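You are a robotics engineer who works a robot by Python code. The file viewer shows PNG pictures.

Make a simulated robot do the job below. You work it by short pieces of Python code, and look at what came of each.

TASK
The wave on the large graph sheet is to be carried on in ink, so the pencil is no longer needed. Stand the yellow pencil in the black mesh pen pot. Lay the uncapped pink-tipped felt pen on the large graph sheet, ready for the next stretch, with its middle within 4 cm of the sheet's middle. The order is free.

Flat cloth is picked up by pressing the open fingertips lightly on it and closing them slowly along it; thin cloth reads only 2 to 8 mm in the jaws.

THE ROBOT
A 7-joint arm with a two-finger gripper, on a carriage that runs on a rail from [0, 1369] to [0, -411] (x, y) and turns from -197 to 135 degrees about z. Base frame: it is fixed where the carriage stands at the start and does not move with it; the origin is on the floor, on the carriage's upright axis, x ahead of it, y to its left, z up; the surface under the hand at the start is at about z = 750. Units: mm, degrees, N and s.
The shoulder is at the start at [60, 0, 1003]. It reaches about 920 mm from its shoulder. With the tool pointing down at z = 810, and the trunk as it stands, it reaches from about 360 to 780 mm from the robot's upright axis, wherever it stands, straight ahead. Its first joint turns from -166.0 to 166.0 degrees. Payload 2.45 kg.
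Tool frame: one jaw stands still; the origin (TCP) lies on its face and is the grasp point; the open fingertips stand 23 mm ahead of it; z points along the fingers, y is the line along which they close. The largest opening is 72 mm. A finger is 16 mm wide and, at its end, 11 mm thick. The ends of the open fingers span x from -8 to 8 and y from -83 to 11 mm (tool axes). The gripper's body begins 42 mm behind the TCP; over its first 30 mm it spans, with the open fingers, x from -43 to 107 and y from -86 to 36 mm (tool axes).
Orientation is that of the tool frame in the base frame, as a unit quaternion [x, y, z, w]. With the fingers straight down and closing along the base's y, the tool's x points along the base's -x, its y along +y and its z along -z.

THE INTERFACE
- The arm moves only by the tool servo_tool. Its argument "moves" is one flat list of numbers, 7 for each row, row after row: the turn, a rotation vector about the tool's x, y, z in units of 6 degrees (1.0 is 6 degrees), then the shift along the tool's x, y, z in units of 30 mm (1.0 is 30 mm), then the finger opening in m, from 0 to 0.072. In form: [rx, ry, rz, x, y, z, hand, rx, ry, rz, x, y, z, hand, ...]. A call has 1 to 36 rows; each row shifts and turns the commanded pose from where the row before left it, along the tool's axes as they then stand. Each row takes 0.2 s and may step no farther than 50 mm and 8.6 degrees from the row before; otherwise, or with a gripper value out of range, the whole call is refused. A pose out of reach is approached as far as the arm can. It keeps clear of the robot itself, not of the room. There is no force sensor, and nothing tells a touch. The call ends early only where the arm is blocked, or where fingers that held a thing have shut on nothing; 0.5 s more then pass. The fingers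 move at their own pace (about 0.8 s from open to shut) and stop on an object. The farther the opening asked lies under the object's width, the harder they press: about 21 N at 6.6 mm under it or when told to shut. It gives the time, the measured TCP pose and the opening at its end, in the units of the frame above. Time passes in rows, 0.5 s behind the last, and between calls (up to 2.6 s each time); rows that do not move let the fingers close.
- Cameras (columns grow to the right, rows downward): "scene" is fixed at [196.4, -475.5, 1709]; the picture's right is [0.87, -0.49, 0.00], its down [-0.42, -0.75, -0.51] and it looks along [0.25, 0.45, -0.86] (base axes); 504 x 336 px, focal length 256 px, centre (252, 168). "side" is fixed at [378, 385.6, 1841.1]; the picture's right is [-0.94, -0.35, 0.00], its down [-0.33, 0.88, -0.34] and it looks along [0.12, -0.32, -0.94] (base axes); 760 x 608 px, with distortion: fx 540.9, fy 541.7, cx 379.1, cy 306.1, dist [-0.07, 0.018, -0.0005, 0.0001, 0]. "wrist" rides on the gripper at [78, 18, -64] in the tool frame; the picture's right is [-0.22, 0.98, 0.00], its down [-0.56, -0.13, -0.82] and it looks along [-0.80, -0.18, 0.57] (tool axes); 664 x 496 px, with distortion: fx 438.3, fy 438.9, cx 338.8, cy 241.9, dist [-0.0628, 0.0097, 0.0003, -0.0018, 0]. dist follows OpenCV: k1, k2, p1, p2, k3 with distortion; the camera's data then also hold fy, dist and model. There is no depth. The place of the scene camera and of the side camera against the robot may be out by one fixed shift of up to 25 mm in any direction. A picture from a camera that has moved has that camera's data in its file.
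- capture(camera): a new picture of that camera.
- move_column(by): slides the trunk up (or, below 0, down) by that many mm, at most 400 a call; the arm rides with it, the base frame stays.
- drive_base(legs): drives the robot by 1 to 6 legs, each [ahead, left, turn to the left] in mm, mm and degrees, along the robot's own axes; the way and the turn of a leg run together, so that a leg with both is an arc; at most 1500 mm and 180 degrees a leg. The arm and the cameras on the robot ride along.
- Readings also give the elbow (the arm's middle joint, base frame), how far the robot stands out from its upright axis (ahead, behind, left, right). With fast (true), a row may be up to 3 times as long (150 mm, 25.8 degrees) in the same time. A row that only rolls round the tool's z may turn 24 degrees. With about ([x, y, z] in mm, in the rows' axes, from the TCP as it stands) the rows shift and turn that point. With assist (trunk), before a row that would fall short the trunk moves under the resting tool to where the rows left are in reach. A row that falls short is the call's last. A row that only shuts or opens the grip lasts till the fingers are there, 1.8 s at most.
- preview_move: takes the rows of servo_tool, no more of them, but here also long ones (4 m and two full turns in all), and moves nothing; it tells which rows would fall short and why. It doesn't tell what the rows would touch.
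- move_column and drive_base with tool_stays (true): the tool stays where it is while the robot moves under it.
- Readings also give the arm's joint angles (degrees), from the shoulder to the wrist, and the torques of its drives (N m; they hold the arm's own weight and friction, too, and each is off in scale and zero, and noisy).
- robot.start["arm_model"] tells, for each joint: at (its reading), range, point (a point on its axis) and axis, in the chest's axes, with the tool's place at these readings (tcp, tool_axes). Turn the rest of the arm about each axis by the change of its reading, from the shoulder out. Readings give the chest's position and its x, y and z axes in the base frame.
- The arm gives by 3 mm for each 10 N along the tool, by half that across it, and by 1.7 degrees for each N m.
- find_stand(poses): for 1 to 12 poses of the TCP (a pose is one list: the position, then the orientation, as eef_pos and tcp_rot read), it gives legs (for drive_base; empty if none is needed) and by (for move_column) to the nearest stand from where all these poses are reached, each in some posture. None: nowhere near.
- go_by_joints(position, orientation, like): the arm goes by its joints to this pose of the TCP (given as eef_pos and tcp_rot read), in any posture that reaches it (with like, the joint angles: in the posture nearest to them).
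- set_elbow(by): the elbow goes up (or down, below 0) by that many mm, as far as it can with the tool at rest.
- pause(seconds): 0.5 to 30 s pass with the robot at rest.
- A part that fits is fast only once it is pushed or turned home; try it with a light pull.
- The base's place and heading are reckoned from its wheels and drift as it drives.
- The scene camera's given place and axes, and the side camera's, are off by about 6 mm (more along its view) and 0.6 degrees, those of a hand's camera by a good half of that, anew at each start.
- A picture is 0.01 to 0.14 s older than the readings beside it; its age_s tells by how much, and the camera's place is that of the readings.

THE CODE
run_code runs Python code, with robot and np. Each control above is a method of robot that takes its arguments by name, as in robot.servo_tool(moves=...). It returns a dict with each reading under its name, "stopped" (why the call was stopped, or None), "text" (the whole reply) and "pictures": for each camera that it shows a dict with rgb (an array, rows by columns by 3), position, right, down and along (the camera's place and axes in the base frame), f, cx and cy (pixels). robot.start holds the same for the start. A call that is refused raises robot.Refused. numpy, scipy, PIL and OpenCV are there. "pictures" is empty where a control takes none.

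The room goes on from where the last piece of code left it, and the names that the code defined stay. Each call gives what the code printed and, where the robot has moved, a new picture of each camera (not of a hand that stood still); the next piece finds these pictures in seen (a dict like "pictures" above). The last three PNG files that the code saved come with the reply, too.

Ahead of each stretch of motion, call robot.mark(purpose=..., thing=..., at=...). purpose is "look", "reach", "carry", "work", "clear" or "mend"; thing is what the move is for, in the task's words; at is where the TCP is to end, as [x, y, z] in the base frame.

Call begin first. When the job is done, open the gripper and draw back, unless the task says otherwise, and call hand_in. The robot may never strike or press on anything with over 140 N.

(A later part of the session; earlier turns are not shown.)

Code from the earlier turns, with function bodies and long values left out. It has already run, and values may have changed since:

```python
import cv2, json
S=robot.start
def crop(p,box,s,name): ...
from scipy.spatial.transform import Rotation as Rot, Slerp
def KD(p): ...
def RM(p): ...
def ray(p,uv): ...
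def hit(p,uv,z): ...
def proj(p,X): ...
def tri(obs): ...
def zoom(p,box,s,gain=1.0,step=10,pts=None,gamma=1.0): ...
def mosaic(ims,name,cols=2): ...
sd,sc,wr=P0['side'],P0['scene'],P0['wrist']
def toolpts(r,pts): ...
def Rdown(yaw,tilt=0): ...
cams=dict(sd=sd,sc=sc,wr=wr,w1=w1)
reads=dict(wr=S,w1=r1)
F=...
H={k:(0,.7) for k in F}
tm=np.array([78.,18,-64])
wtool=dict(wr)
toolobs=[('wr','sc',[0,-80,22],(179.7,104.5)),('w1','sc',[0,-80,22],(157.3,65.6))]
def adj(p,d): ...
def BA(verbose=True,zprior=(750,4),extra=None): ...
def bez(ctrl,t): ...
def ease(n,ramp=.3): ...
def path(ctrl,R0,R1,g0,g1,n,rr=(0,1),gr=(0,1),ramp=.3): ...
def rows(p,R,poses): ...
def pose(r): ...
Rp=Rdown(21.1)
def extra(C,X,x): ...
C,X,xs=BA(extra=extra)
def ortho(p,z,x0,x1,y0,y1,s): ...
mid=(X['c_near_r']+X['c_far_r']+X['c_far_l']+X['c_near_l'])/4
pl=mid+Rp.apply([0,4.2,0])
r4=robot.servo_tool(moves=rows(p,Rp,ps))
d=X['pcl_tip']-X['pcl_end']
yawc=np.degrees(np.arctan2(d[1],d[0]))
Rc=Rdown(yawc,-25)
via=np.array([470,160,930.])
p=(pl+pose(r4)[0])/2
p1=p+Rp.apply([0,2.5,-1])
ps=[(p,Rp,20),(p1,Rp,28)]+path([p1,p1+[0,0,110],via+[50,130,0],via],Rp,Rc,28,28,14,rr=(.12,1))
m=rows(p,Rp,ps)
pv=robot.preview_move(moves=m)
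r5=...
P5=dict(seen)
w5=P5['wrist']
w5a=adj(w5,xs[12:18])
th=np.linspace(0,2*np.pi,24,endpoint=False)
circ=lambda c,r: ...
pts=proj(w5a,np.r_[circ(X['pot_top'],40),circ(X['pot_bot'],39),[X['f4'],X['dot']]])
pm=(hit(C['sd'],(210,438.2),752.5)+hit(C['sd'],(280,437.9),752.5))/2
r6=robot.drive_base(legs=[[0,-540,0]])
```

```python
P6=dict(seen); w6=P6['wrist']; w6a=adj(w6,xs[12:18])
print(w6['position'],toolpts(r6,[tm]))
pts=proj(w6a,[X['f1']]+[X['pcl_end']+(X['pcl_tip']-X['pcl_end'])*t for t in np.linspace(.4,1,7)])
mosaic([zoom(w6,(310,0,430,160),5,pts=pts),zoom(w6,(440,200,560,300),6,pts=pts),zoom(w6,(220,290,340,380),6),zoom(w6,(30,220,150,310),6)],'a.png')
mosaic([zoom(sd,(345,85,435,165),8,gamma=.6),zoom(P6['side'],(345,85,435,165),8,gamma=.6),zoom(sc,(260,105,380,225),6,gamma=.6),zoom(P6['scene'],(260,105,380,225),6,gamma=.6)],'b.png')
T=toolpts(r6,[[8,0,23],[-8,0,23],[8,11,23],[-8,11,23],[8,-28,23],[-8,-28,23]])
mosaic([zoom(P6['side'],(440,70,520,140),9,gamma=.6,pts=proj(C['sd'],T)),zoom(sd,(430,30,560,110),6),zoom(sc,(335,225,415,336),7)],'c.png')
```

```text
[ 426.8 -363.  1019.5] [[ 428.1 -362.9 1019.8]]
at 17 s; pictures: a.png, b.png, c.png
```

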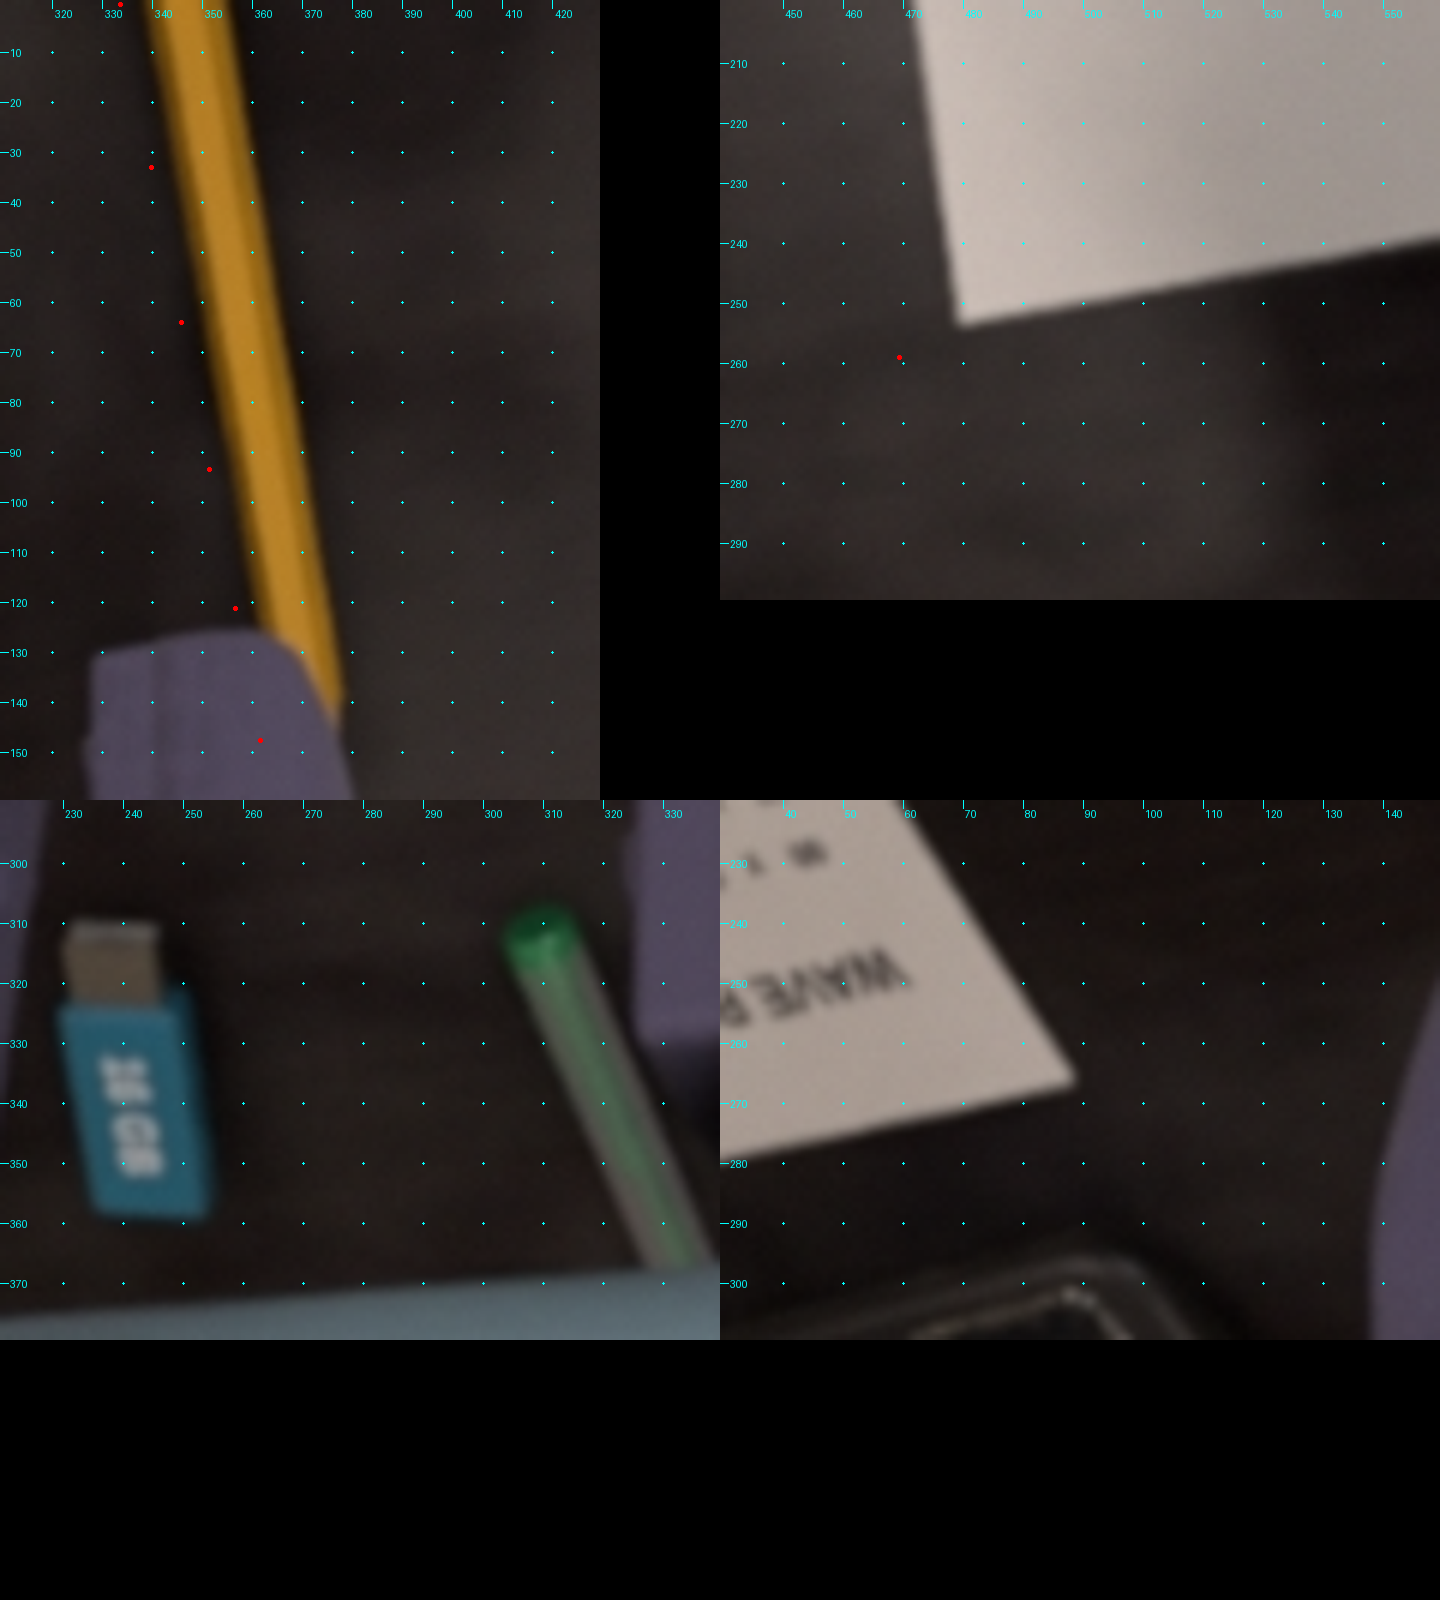

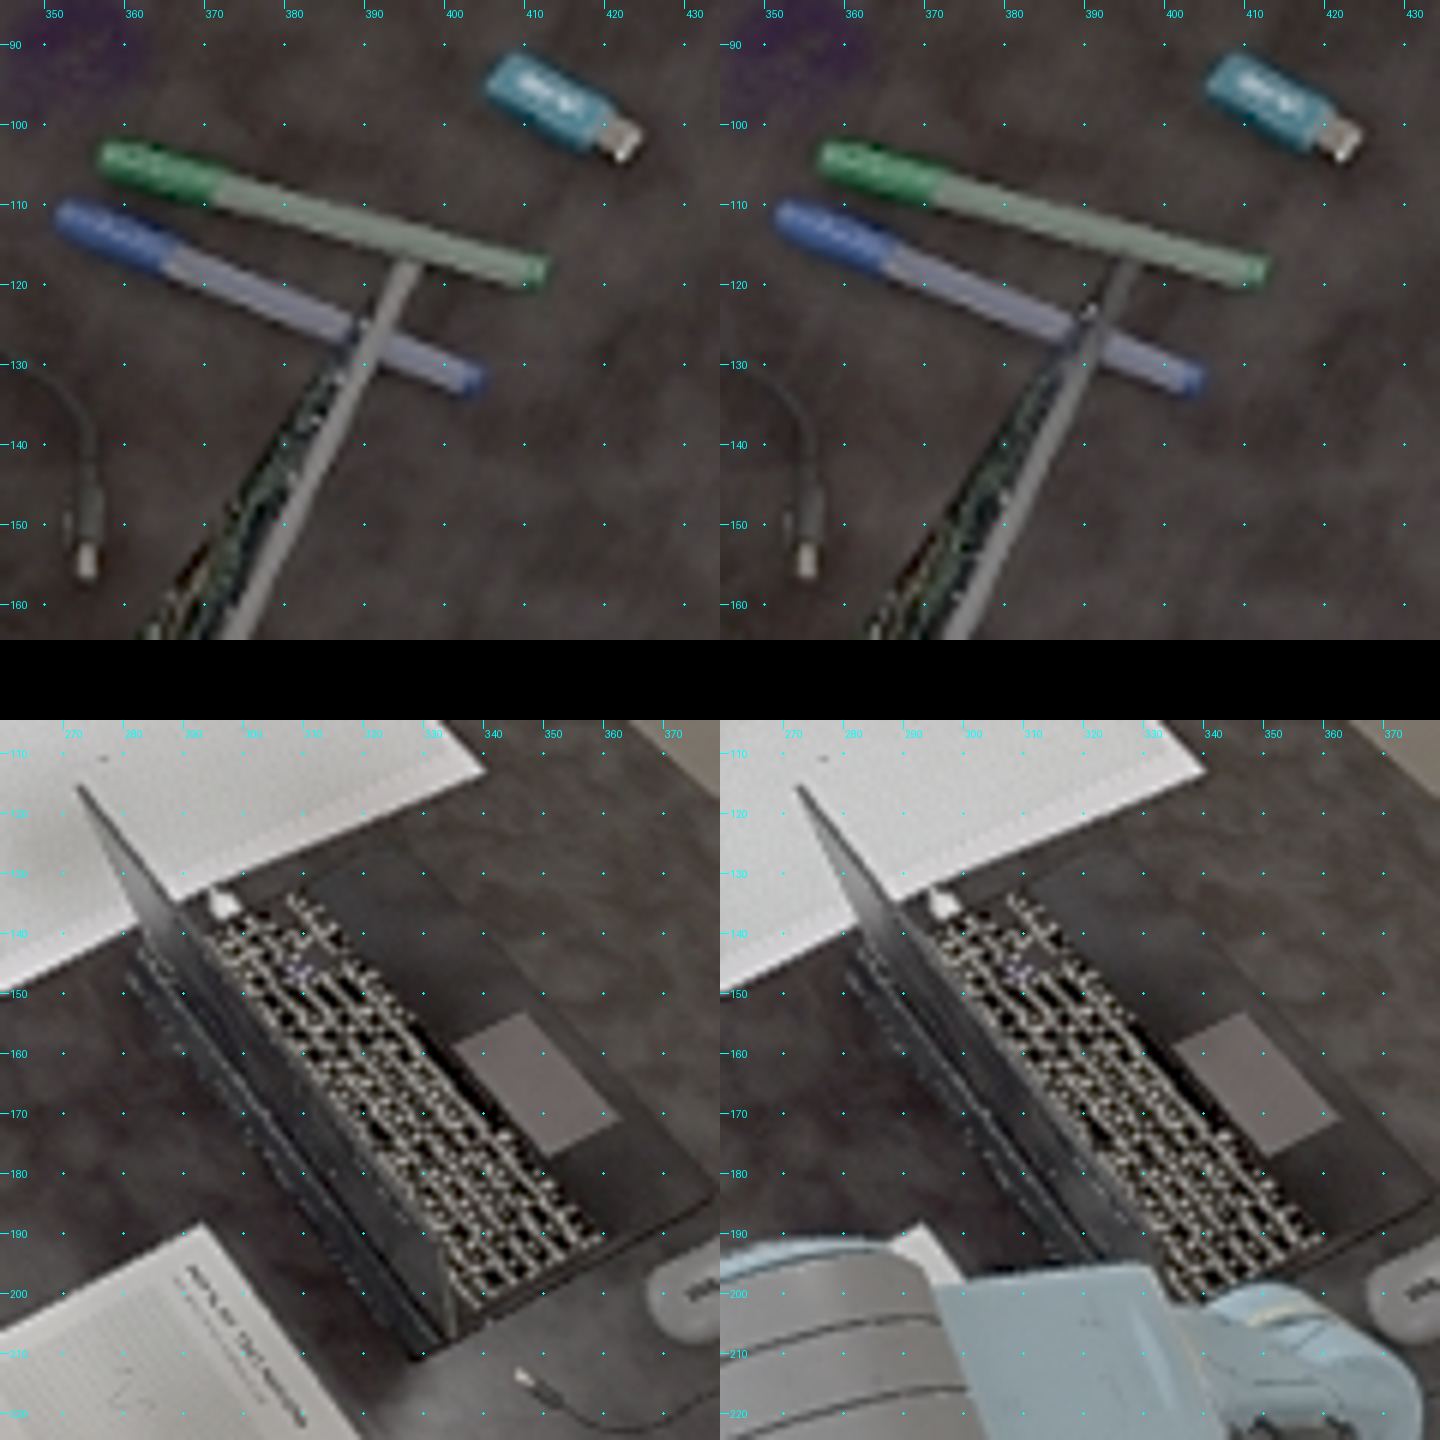

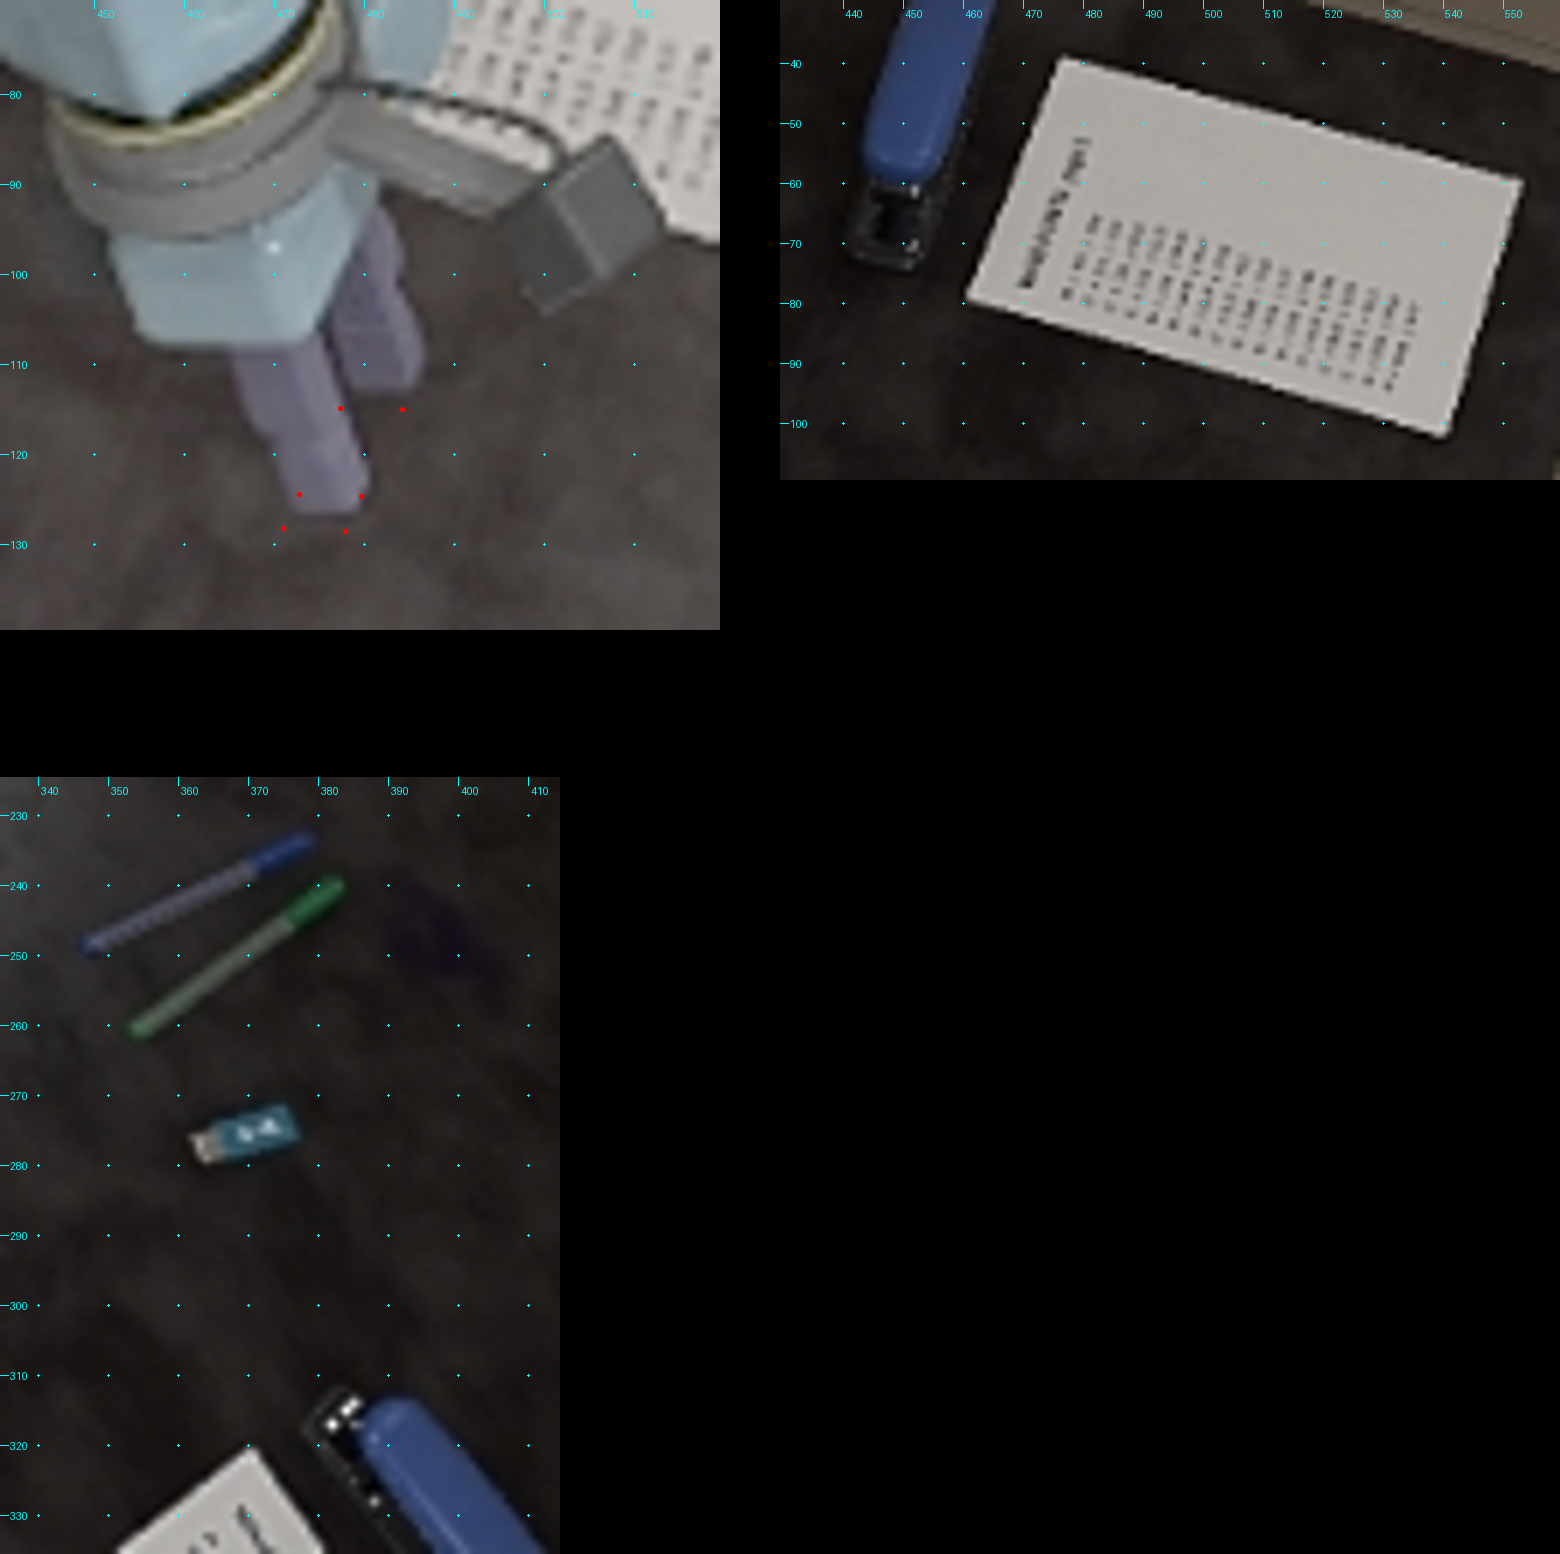

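```python
cams.update(w5=w5,w6=w6); reads.update(w5=r5,w6=r6)
F['f4']['w5']=(93,323.4);F['dot']['w5']=(589.4,404.1)
F['f1']['w6']=(479.2,254)
F['wp']=dict(sd=(460.4,79.4),sc=(370.4,319.9),w6=(89.2,266.8))
F['green']=dict(sd=(412.7,118.7),sc=(353.4,260.9),w6=(309,311))
H.update(wp=(0,.7),green=(4.5,1))
toolobs+=[('w6','sd',[0,-28,23],(482.4,113))]
def online(c,uv,a,b):
    o,d=ray(c,uv);n=np.cross(b-a,d);n/=np.linalg.norm(n);return (a-o)@n
rim=[(50,80),(100,94.5),(160,190),(131,236),(100,243.5),(57,231),(21,204)]
bot=[(150,52),(200,76),(223,125),(100,105),(150,174)]
def extra(C,X,x):
    r=[[online(C['w2'],uv,X['pen_tip'],X['pen_end'])/.5] for uv in [(289,5),(313.5,80),(327,122)]]
    r+=[[online(C['w6'],uv,X['pcl_tip'],X['pcl_end'])/.4] for uv in [(348.7,10),(357.5,60),(368,120)]]
    for k,L in (('pot_top',rim),('pot_bot',bot)):
        rad=np.array([np.linalg.norm(hit(C['w5'],uv,X[k][2])-X[k]) for uv in L]); r.append((rad-rad.mean())/.7)
    return r
H['pot_bot']=(4,3)
C,X,xs=BA(extra=extra,zprior=(750,2))
for k,L in (('pot_top',rim),('pot_bot',bot)): print(k,np.array([np.linalg.norm(hit(C['w5'],uv,X[k][2])-X[k]) for uv in L]))
w6a=adj(w6,xs[12:18])
for uv in [(348.7,10),(357.5,60),(368,120),(349.5,60),(365.5,60),(371,138)]: print(hit(C['w6'],uv,xs[18]+3.7),hit(w6a,uv,xs[18]+3.7))
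```

```text
cost 21.891352539947526 table 748.9588766153443 1.1218923171624844
[[-15.42  -1.11   1.2   -0.06  -0.18   0.21]
 [ 15.64 -14.87  15.25   0.89  -0.4    0.19]
 [  1.34  -0.92  -1.57   0.33   0.     0.36]]
[[ 0.24 -0.47  0.5   0.1   0.01  0.03]
 [-0.15  0.32 -0.12 -0.02 -0.01 -0.01]
 [ 0.61  0.59 -0.46 -0.02  0.04  0.01]
 [-0.24 -0.26 -0.38  0.   -0.03  0.02]
 [-0.2   0.71  0.16 -0.04 -0.01 -0.01]]
pen_tip [617.8 481.4 752.9] [1.4 1.  1.4] {'sd': [-0.1, 0.1], 'sc': [0.1, 0.1], 'wr': [0.1, -0.0], 'w1': [-0.2, 0.0]}
pen_end [745.8 531.  753.3] [1.6 1.1 1.3] {'sd': [0.3, 0.1], 'sc': [-0.2, 0.2], 'wr': [-0.2, 0.1], 'w1': [0.8, 0.4]}
pcl_tip [ 523.3 -387.6  752.5] [1.5 1.3 1.4] {'sd': [0.2, -0.1], 'sc': [0.2, -0.2]}
pcl_end [ 355.5 -376.2  752.9] [1.4 1.4 1.5] {'sd': [-0.0, 0.2], 'sc': [0.1, 0.0]}
pot_top [457.6  31.9 845.2] [0.9 1.2 1.6] {'sd': [-0.0, -0.3], 'sc': [0.1, 0.1]}
pot_bot [457.8  31.8 756.8] [0.9 1.2 2. ] {'sd': [-0.2, 0.1], 'sc': [0.3, -0.0]}
c_near_r [319.  121.1 748.8] [1.2 1.4 1.3] {'sd': [0.1, -0.1], 'sc': [-0.0, -0.5]}
c_far_r [1051.1  117.   749.1] [2.2 1.6 1.3] {'sd': [-0.1, -0.2], 'sc': [-0.2, -0.2], 'wr': [-0.0, -0.6], 'w1': [-0.0, -0.4]}
c_far_l [1054.4  629.7  749.1] [2.5 1.7 1.3] {'sd': [-0.1, -0.1], 'sc': [-0.0, 0.0], 'wr': [0.1, -0.5]}
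c_near_l [318.8 637.  749. ] [3.  4.6 1.3] {'sc': [0.0, 0.0]}
wave0 [608.5 482.2 748.9] [1.3 1.1 1.2] {'sd': [0.0, -0.1], 'wr': [0.2, -0.2], 'w1': [-0.1, 0.3]}
wave1 [583.5 562.  749. ] [1.3 1.1 1.2] {'sd': [-0.2, -0.1], 'wr': [0.2, 0.1], 'w1': [-0.2, -0.4]}
dot [779.9 287.2 748.9] [1.5 1.2 1.3] {'sd': [-0.0, 0.2], 'sc': [-0.1, 0.2], 'w1': [-0.1, 0.3], 'w5': [-0.1, 0.1]}
gapA [749. 632. 749.] [1.6 1.4 1.2] {'sd': [0.1, 0.2], 'sc': [-0.2, 0.2], 'wr': [-0.0, -0.4], 'w2': [-0.1, 0.2]}
gapB [812.6 631.8 748.8] [1.8 1.4 1.3] {'sd': [0.1, 0.1], 'sc': [0.2, -0.3], 'wr': [-0.6, 0.4], 'w2': [0.2, -0.0]}
papB [809.6 741.9 748.7] [1.8 1.6 1.3] {'sd': [0.1, 0.1], 'sc': [-0.0, -0.0], 'wr': [0.0, 0.4], 'w1': [-0.2, 0.1], 'w2': [0.0, 0.0]}
papA [751.7 741.5 749.1] [2.6 1.7 1.3] {'sc': [0.2, 0.1], 'w1': [0.1, -0.2]}
arrow [724.4 655.6 748.7] [1.5 1.4 1.2] {'sd': [0.0, -0.3], 'wr': [-0.0, -0.0], 'w2': [0.2, 0.1]}
dot2 [722.9 633.6 749.1] [1.5 1.4 1.2] {'sd': [-0.2, 0.0], 'wr': [-0.0, 0.1], 'w2': [-0.0, -0.2]}
f1 [ 604.5 -331.3  748.9] [1.3 1.3 1.3] {'sd': [0.1, 0.1], 'sc': [-0.3, -0.0], 'w6': [-0.1, 0.3]}
f2 [ 307.  -332.5  748.9] [1.4 1.6 1.3] {'sd': [0.2, 0.0], 'sc': [0.2, -0.2]}
f3 [ 306.3 -120.8  749.1] [1.3 1.5 1.3] {'sd': [-0.0, 0.2], 'sc': [0.3, 0.3]}
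f4 [ 604.8 -119.3  748.9] [1.2 1.4 1.3] {'sd': [-0.0, 0.4], 'sc': [0.0, 0.3], 'w5': [-0.2, 0.4]}
usb [772.   96.3 760.5] [1.9 1.6 2.4] {'sd': [0.2, -0.2], 'wr': [0.5, -0.0]}
wp [ 551.2 -630.6  748.9] [1.4 2.  1.3] {'sd': [0.1, -0.1], 'sc': [-0.4, 0.2], 'w6': [0.1, 0.3]}
green [ 625.2 -465.4  753.8] [1.5 1.5 1.4] {'sd': [-0.2, 0.1], 'sc': [0.1, 0.1], 'w6': [-0.1, -0.2]}
pot_top [39.2 39.4 40.  38.9 39.3 39.2 40.1]
pot_bot [39.7 39.6 40.3 39.9 40.2]
[ 430.1 -381.2  752.7] [ 429.3 -380.7  752.7]
[ 456.6 -383.   752.7] [ 455.8 -382.6  752.7]
[ 491.8 -385.5  752.7] [ 491.  -385.   752.7]
[ 455.5 -387.5  752.7] [ 454.7 -387.   752.7]
[ 457.8 -378.6  752.7] [ 457.  -378.1  752.7]
[ 503.2 -386.3  752.7] [ 502.3 -385.9  752.7]
at 17 s; pictures: none, as the robot has not moved
```

```python
u=X['pcl_tip']-X['pcl_end'];u[2]=0;u/=np.linalg.norm(u)
cp=X['pcl_end']+u*131
gc=cp+Rc.apply([0,6.0,0]);gc[2]=774.2
prec=gc+[0,0,22]
robot.mark(purpose="reach",thing="yellow pencil",at=[float(v) for v in gc])
p,R=pose(r6)
m=rows(p,R,path([p,prec+[0,0,60],prec],R,Rc,28,28,7))
r7=robot.servo_tool(moves=m);print(r7['text'],prec,Rc.as_quat().round(4).tolist())
```

```text
7 rows; max step [25.7  0. ]
t: 18.6
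eef_pos: [486.1, -379.2, 796.3]
tcp_rot: [0.032, 0.976, 0.008, -0.217]
finger_gap: 28.1
joint angles: [20.7, 50.9, 10.6, 102.9, -31.4, 61.9, -13.4]
joint torques: [0.1, -36.02, 0.57, -3.62, 0.04, 0.44, 0.11]
elbow: [378.8, -378.6, 1227.0]
joints allow a turn about the tool's z of: [320.0, -180.0]
trunk travel left (down, up): [-486.0, 104.0]
robot x, y, heading: [0.0, -264.1, -0.2]
stands out: [622.0, 228.0, 1845.0, 356.0]
chest position: [-0.9, -264.8, 1003.9]
chest axes: [[1.0, -0.0003, 0.0], [0.0003, 1.0, 0.0], [0.0, 0.0, 1.0]] [ 486.6 -379.1  796.2] [0.0327, 0.9757, 0.0072, -0.2163]
at 19 s; pictures: scene, wrist, side
```

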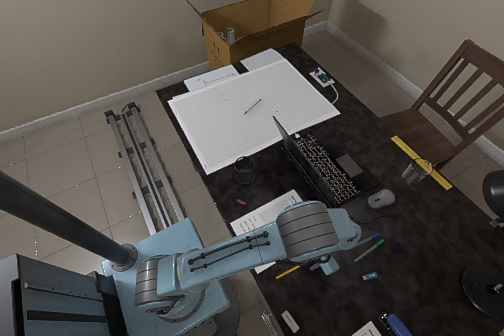

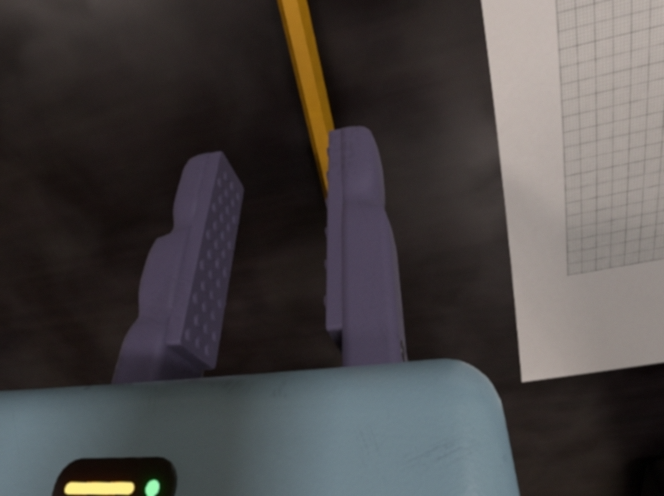

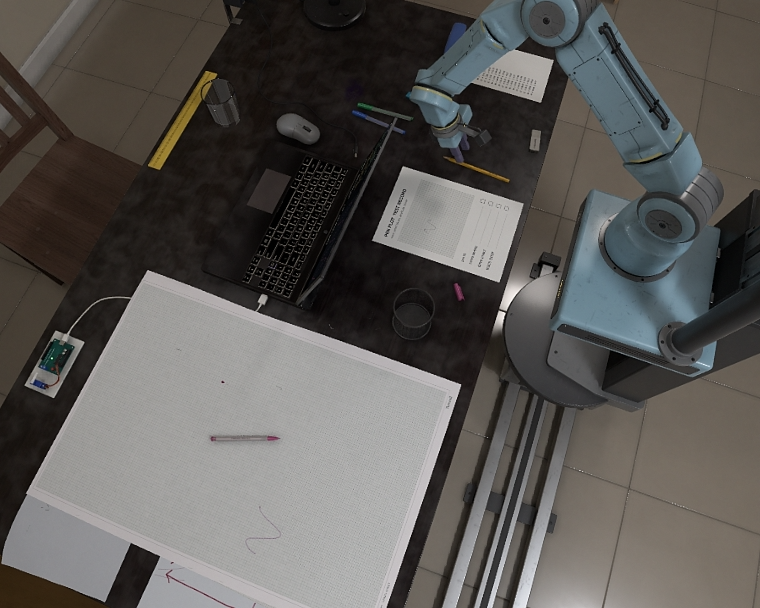

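```python
P7=dict(seen); w7=P7['wrist']; w7a=adj(w7,xs[12:18])
a=np.asarray(w7['rgb']).astype(float); yel=a[...,0]-a[...,2]
wt=adj(wtool,xs[12:18]); p7,R7=pose(r7)
w7b=dict(wt);M=R7.as_matrix()@RM(wt);w7b.update(position=p7+R7.apply(wt['position']),right=M[:,0],down=M[:,1],along=M[:,2])
for v in (5,40,80,120):
    idx=np.where(yel[v,250:345]>45)[0]+250
    e=[hit(w7b,(q,v),753.) for q in (idx.min()-.5,idx.max()+.5)]
    print(v,idx.min(),idx.max(),[R7.inv().apply(k-p7) for k in e])
print(proj(w7b,X['f1']),tri([(w7b,(521,382)),(C['w6'],(479.2,254))]))
o=ortho(w7b,749,460,540,-305,-280,8).astype(float).mean(2);o-=cv2.GaussianBlur(o,(0,0),24)
for ax in (0,1):
    s=o.mean(ax);t=np.arange(len(s))/8;per=np.arange(3,8,.005)
    aa=[abs((s*np.hanning(len(s))*np.exp(2j*np.pi*t/q)).sum()) for q in per];print('grid',per[np.argmax(aa)])
print(w7b['position'])
```

```text
5 278 308 [array([24.6, -9.8, 59.3]), array([22.9, -1.2, 58.5])]
40 287 315 [array([16.1, -9.6, 55.3]), array([14.6, -1.4, 54.6])]
80 296 324 [array([ 5.8, -9.8, 50.5]), array([ 4.3, -1.3, 49.8])]
120 306 332 [array([-5.3, -9.8, 45.3]), array([-6.7, -1.4, 44.7])]
[[519.9 382.5]] (array([ 604.3, -331.1,  749. ]), [0.2, 0.2])
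grid 7.444999999999905
grid 6.689999999999921
[ 442.7 -356.7  888.1]
at 19 s; pictures: none, as the robot has not moved
```

```python
gc2=gc+Rc.apply([0,.5,0]);gc2[2]=774.0
robot.mark(purpose="reach",thing="yellow pencil",at=[float(v) for v in gc2])
ps=path([prec,gc2],Rc,Rc,28,28,4)+[(gc2,Rc,0)]
r8=robot.servo_tool(moves=rows(prec,Rc,ps));print(r8['text'],gc2)
```

```text
5 rows; max step [7.4 0. ]
t: 20.4
eef_pos: [485.0, -379.3, 774.9]
tcp_rot: [0.033, 0.976, 0.007, -0.216]
finger_gap: 8.1
joint angles: [20.4, 53.4, 10.1, 102.5, -31.1, 59.3, -12.2]
joint torques: [0.06, -35.53, 0.91, -3.97, 0.04, 0.5, 0.09]
elbow: [388.7, -379.7, 1214.6]
joints allow a turn about the tool's z of: [310.0, -180.0]
trunk travel left (down, up): [-486.0, 104.0]
robot x, y, heading: [0.0, -264.1, -0.2]
stands out: [621.0, 228.0, 1845.0, 356.0]
chest position: [-0.9, -264.9, 1003.8]
chest axes: [[1.0, -0.0003, 0.0], [0.0003, 1.0, 0.0], [0.0, 0.0, 1.0]] [ 486.7 -378.6  774. ]
at 20 s; pictures: scene, wrist, side
```

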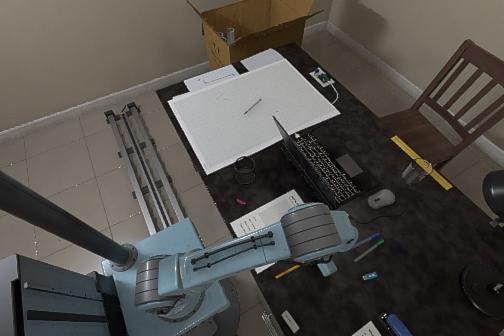

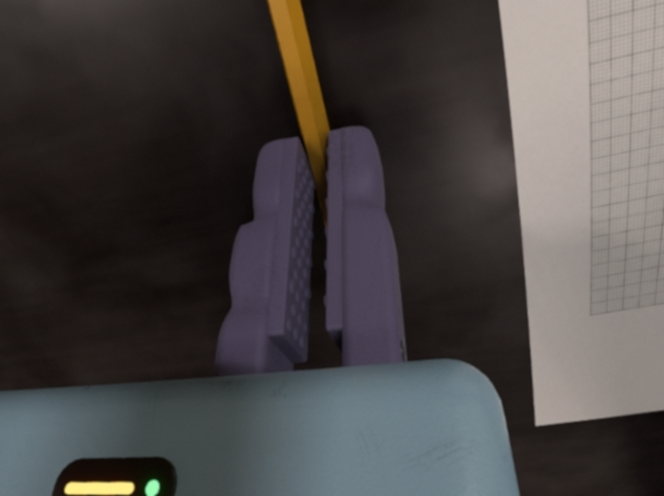

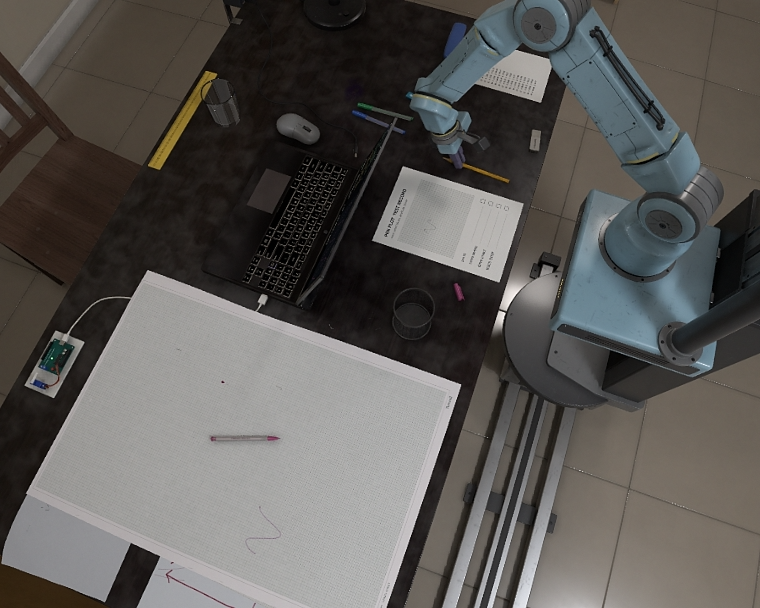

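```python
P8=dict(seen)
AM=S['arm_model']
def FK(q,chest):
    R=Rot.identity();t=np.zeros(3);pts=[];axs=[]
    for a,P,ax,qq in zip(AM['at'],AM['point'],AM['axis'],q):
        P=np.array(P);ax=np.array(ax)/np.linalg.norm(ax)
        pts.append(R.apply(P)+t+chest);axs.append(R.apply(ax))
        J=Rot.from_rotvec(ax*np.radians(qq-a));t=t+R.apply(P-J.apply(P));R=R*J
    return R.apply(AM['tcp'])+t+chest,R*Rot.from_matrix(np.array(AM['tool_axes']).T),np.array(pts),np.array(axs)
def IK(q,p,R,chest):
    q=np.array(q,float)
    for _ in range(30):
        t,Q,pts,axs=FK(q,chest);e=np.r_[(p-t)/300,(R*Q.inv()).as_rotvec()]
        J=np.r_[np.cross(axs,t-pts).T/300,axs.T]
        q+=np.degrees(J.T@np.linalg.solve(J@J.T+1e-4*np.eye(6),e))*.6
    return q
p8=(pose(r8)[0]+gc2)/2; ch=np.array(r8['chest position'])
print(FK(r8['joint angles'],ch)[0])
endT=Rc.inv().apply(np.r_[X['pcl_end'][:2],753.8]-p8);endT[1]=-3.3
uT=Rc.inv().apply(u);print(endT,uT.round(3).tolist())
pot=X['pot_top'].copy()
def plan(yaw,tilt=48):
    Rq=Rdown(yaw,tilt);fw=np.array([np.cos(np.radians(yaw)),np.sin(np.radians(yaw)),0])
    ab=np.r_[pot[:2],872]+fw*2-Rq.apply(endT)
    ps=path([p8,p8+[0,0,150],ab+[0,-230,30],ab],Rc,Rq,0,0,20,rr=(.04,.92),ramp=.28)
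    return Rq,ab,ps
for yaw in (yawc,-20):
    Rq,ab,ps=plan(yaw);q=r8['joint angles'];print(yaw,ab)
    for P,Q,_ in ps:
        q=IK(q,P,Q,ch);pts=FK(q,ch)[2];w=pts[5]
        e=np.array([611,np.clip(w[1],-280,85),989])
        print(q.round(0),'end',(P+Q.apply(endT)).round(0),'lap',round(np.linalg.norm(w-e)))
mosaic([zoom(P8['wrist'],(230,0,400,260),4,gamma=.7,step=20),zoom(P8['side'],(430,130,520,200),8,gamma=.7)],'a.png')
```

```text
[ 485.1 -378.6  774.9]
[109.3  -3.3  73.7] [-0.906, -0.001, -0.423]
-3.837752298430422 [ 478.1   33.8 1002.5]
[ 20.  53.  10. 103. -31.  60. -13.] end [ 356. -373.  760.] lap 123
[ 21.  51.  10. 103. -31.  61. -13.] end [ 356. -373.  772.] lap 119
[ 21.  48.  11. 105. -31.  60. -12.] end [ 357. -370.  784.] lap 115
[ 21.  44.  12. 108. -29.  57. -11.] end [ 358. -364.  799.] lap 116
[ 21.  39.  13. 111. -28.  53.  -9.] end [ 361. -351.  817.] lap 124
[ 20.  34.  15. 115. -26.  49.  -6.] end [ 365. -332.  834.] lap 142
[ 19.  29.  16. 118. -24.  44.  -2.] end [ 370. -309.  849.] lap 164
[ 16.  24.  16. 121. -22.  40.   2.] end [ 376. -283.  860.] lap 188
[ 12.  20.  16. 123. -22.  35.   9.] end [ 384. -254.  869.] lap 213
[  6.  17.  15. 125. -24.  30.  17.] end [ 392. -224.  875.] lap 234
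[ -2.  15.  11. 127. -28.  25.  29.] end [ 400. -192.  880.] lap 252
[-13.  14.   5. 128. -37.  22.  45.] end [ 410. -159.  882.] lap 267
[-27.  13.  -4. 129. -51.  19.  65.] end [ 420. -126.  883.] lap 279
[-42.  14. -14. 128. -69.  19.  87.] end [431. -92. 882.] lap 288
[-52.  17. -19. 128. -85.  22. 107.] end [443. -58. 880.] lap 295
[-57.  19. -20. 127. -96.  27. 118.] end [453. -28. 878.] lap 299
[-60.  21. -20. 125. -99.  30. 122.] end [460.  -4. 876.] lap 301
[-61.  23. -19. 123. -96.  32. 120.] end [460.  14. 874.] lap 301
[-61.  24. -18. 121. -94.  32. 118.] end [460.  26. 873.] lap 300
[-62.  24. -18. 120. -93.  33. 118.] end [460.  32. 872.] lap 300
-20 [ 477.8   28.  1002.5]
[ 20.  53.  10. 103. -31.  60. -13.] end [ 356. -373.  760.] lap 123
[ 21.  51.  10. 103. -31.  61. -13.] end [ 356. -373.  772.] lap 119
[ 21.  48.  11. 105. -30.  60. -12.] end [ 357. -369.  784.] lap 115
[ 21.  44.  11. 108. -29.  57. -10.] end [ 358. -362.  799.] lap 115
[ 20.  39.  12. 111. -28.  53.  -7.] end [ 361. -348.  817.] lap 123
[ 19.  34.  13. 115. -26.  49.  -2.] end [ 365. -329.  834.] lap 140
[ 16.  29.  13. 118. -25.  44.   3.] end [ 371. -305.  849.] lap 162
[ 12.  24.  12. 121. -24.  40.  10.] end [ 377. -278.  860.] lap 187
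[  7.  20.  11. 123. -25.  36.  18.] end [ 384. -249.  869.] lap 211
[ -1.  17.   9. 125. -29.  33.  30.] end [ 392. -218.  876.] lap 232
[-10.  15.   5. 126. -36.  30.  43.] end [ 401. -187.  880.] lap 250
[-20.  14.  -0. 126. -46.  29.  60.] end [ 410. -154.  882.] lap 264
[-30.  15.  -5. 126. -57.  30.  77.] end [ 421. -122.  883.] lap 275
[-39.  16.  -8. 126. -68.  33.  92.] end [431. -89. 882.] lap 284
[-46.  18. -10. 124. -77.  38. 103.] end [443. -56. 880.] lap 290
[-51.  21. -10. 122. -84.  43. 111.] end [453. -28. 878.] lap 293
[-55.  23. -11. 120. -86.  47. 114.] end [460.  -5. 876.] lap 295
[-55.  25. -10. 117. -84.  49. 112.] end [459.  13. 874.] lap 294
[-56.  26.  -9. 116. -83.  50. 111.] end [459.  25. 873.] lap 293
[-56.  26.  -9. 115. -83.  50. 111.] end [459.  31. 872.] lap 293
at 20 s; pictures: a.png
```

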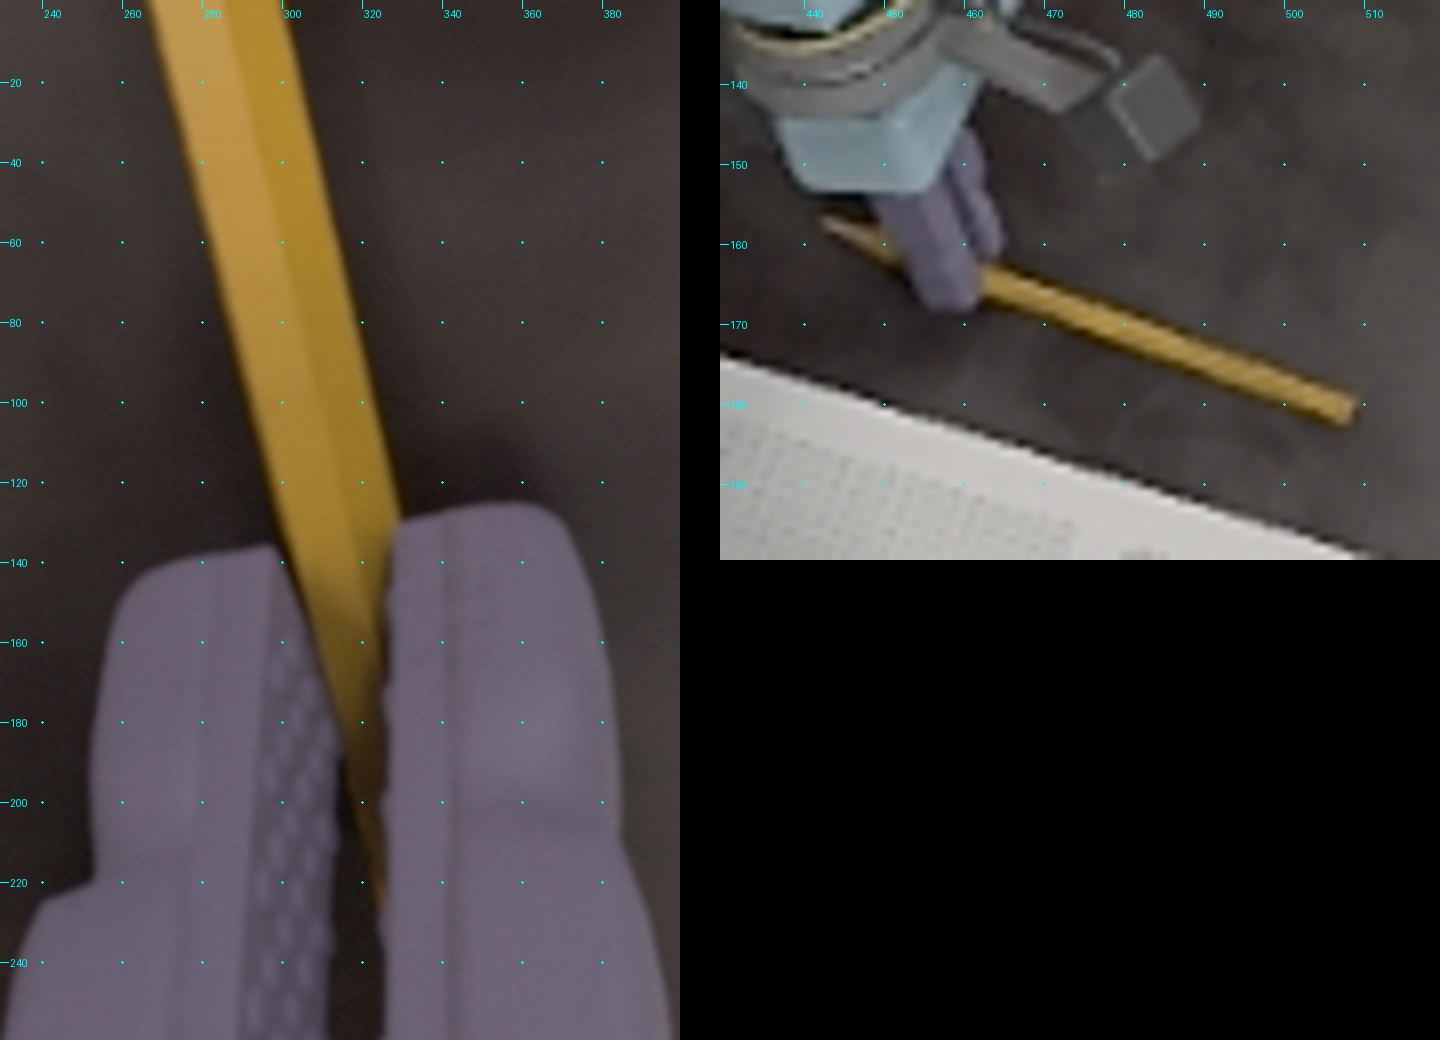

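```python
yawq=-20
Rq,ab,_=plan(yawq)
ps=path([p8,p8+[-15,0,150],ab+[0,-230,30],ab],Rc,Rq,0,0,22,rr=(.03,.95),ramp=.28)
m=rows(p8,Rc,ps)
robot.mark(purpose="carry",thing="yellow pencil",at=[float(ab[0]),float(ab[1]),float(ab[2]-118)])
pv=robot.preview_move(moves=m); print(pv['text'])
if 'every row is in reach' in pv['text']:
    r9=robot.servo_tool(moves=m); print(r9['text'],ab,Rq.as_quat().round(3).tolist())
```

```text
22 rows; max step [31.3  4.8]
every row is in reach
t: 25.3
eef_pos: [477.8, 29.4, 1003.0]
tcp_rot: [0.156, 0.9, -0.07, 0.4]
finger_gap: 8.1
joint angles: [-54.7, 26.2, -6.8, 114.6, -83.7, 51.2, 110.7]
joint torques: [0.55, -27.75, -0.58, -5.78, -0.6, 0.35, -0.13]
elbow: [186.8, -96.2, 1352.9]
joints allow a turn about the tool's z of: [60.0, -280.0]
trunk travel left (down, up): [-486.0, 104.0]
robot x, y, heading: [0.0, -264.1, -0.2]
stands out: [502.0, 228.0, 1845.0, 356.0]
chest position: [-0.9, -264.9, 1003.8]
chest axes: [[1.0, -0.0003, 0.0], [0.0003, 1.0, 0.0001], [0.0, -0.0001, 1.0]] [ 477.8   28.  1002.5] [0.159, 0.9, -0.071, 0.401]
at 25 s; pictures: scene, wrist, side
```

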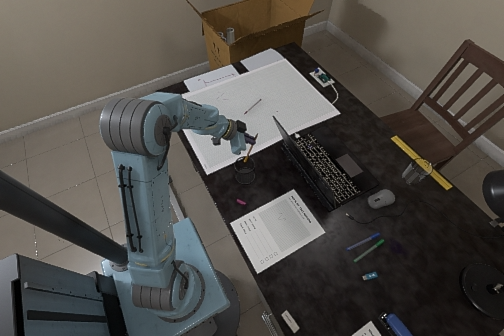

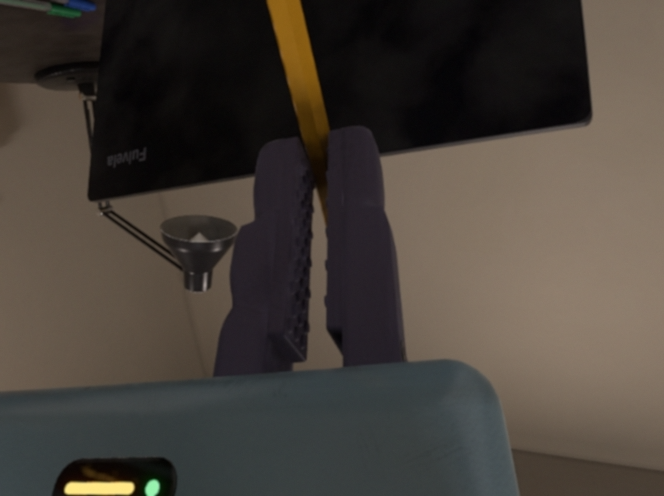

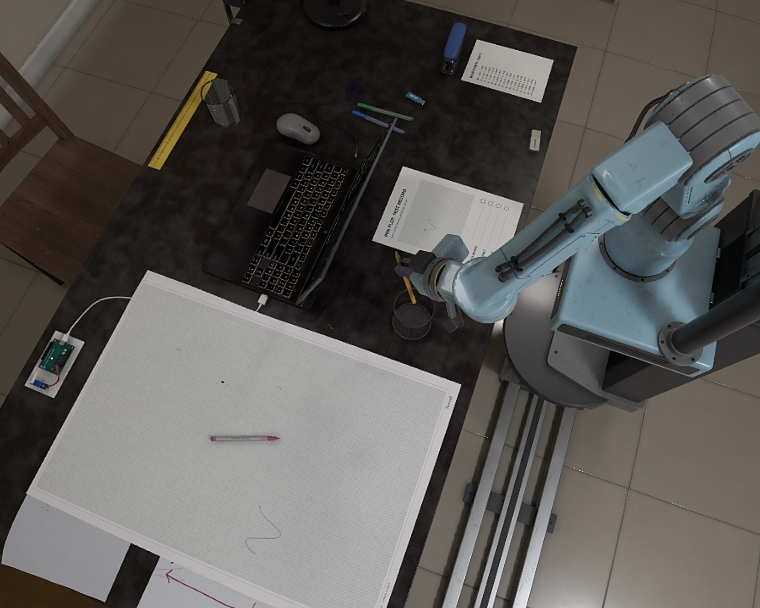

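```python
P9=dict(seen)
E=toolpts(r9,[endT,endT+uT*168]);print(E)
a1=proj(C['sd'],np.r_[E,circ(pot,39.5)]);a2=proj(C['sc'],np.r_[E,circ(pot,39.5)]);print(a1[:2],a2[:2])
mosaic([zoom(P9['side'],(380,235,470,350),8,gamma=.6,pts=a1),zoom(P9['scene'],(220,120,280,195),12,gamma=.6,pts=a2)],'a.png')
```

```text
[[ 459.3   32.4  872.5]
 [ 505.7   15.8 1033.1]]
[[413.4 302. ]
 [395.4 250.2]] [[244.3 160.3]
 [257.1 131.8]]
at 25 s; pictures: a.png
```

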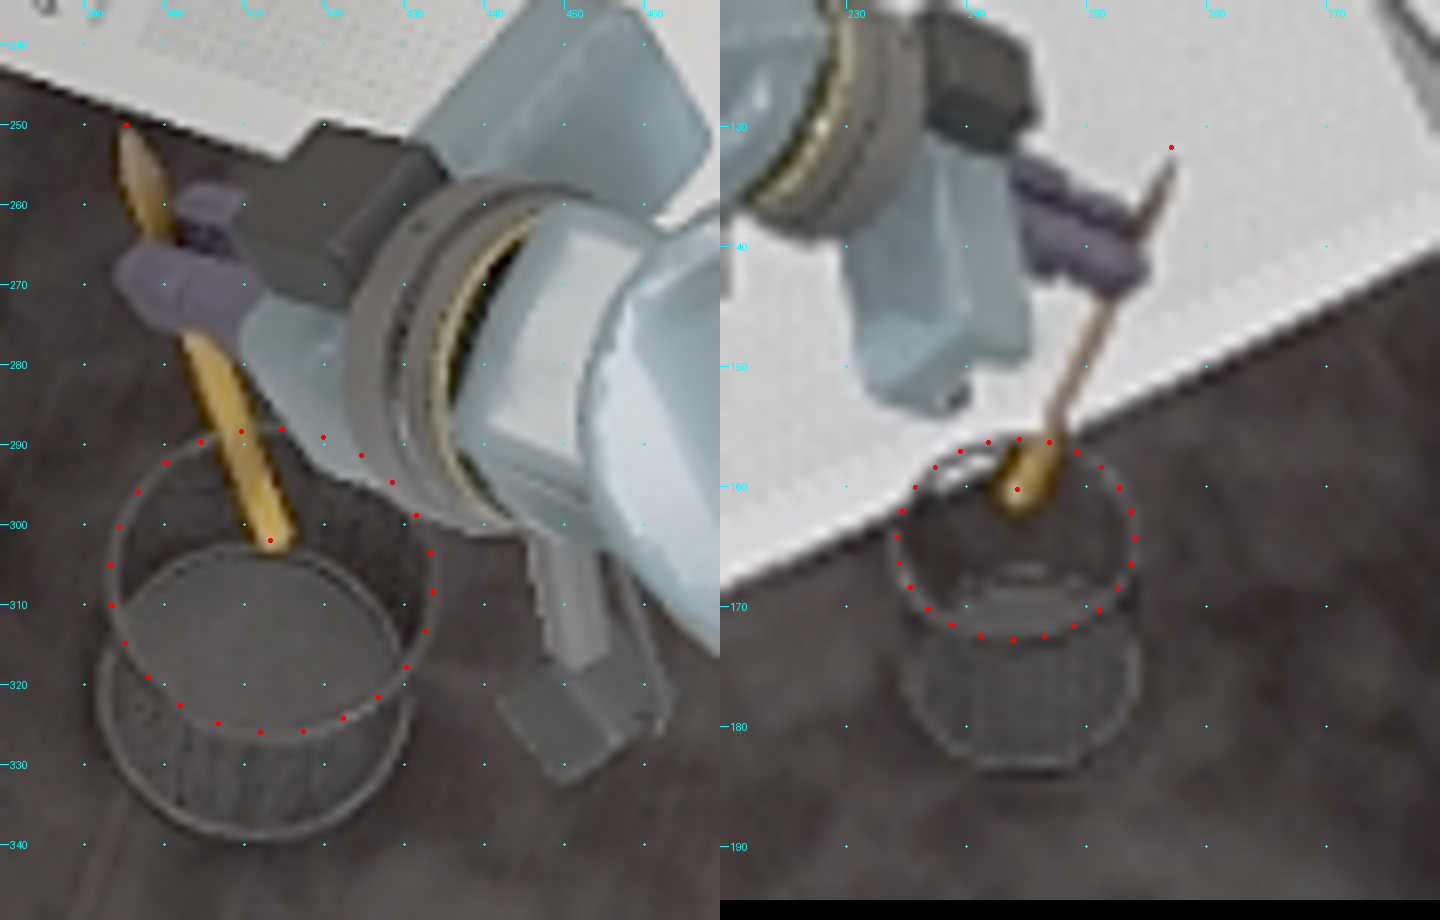

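```python
fw=np.array([np.cos(np.radians(yawq)),np.sin(np.radians(yawq)),0])
p9=(pose(r9)[0]+ab)/2
dn=ab+fw*1.5+[0,0,-118]
robot.mark(purpose="carry",thing="yellow pencil",at=[float(v) for v in dn])
ss=[.04,.14,.29,.46,.62,.76,.87,.94,.98,1]
m=rows(p9,Rq,[(p9+(dn-p9)*s,Rq,0) for s in ss])
r10=robot.servo_tool(moves=m); print(r10['text'],dn)
```

```text
10 rows; max step [20.1  0. ]
t: 27.4
eef_pos: [478.3, 27.1, 885.0]
tcp_rot: [0.157, 0.9, -0.069, 0.401]
finger_gap: 8.1
joint angles: [-54.4, 39.7, -6.8, 118.1, -99.7, 46.3, 136.9]
joint torques: [-0.15, -26.61, -0.55, -3.28, -0.07, 0.27, -0.05]
elbow: [229.9, -35.1, 1291.4]
joints allow a turn about the tool's z of: [40.0, -310.0]
trunk travel left (down, up): [-486.0, 104.0]
robot x, y, heading: [0.0, -264.1, -0.2]
stands out: [503.0, 228.0, 1845.0, 356.0]
chest position: [-1.1, -265.0, 1004.2]
chest axes: [[1.0, -0.0003, 0.0002], [0.0003, 1.0, 0.0001], [-0.0002, -0.0001, 1.0]] [479.2  27.5 884.5]
at 27 s; pictures: scene, wrist, side
```

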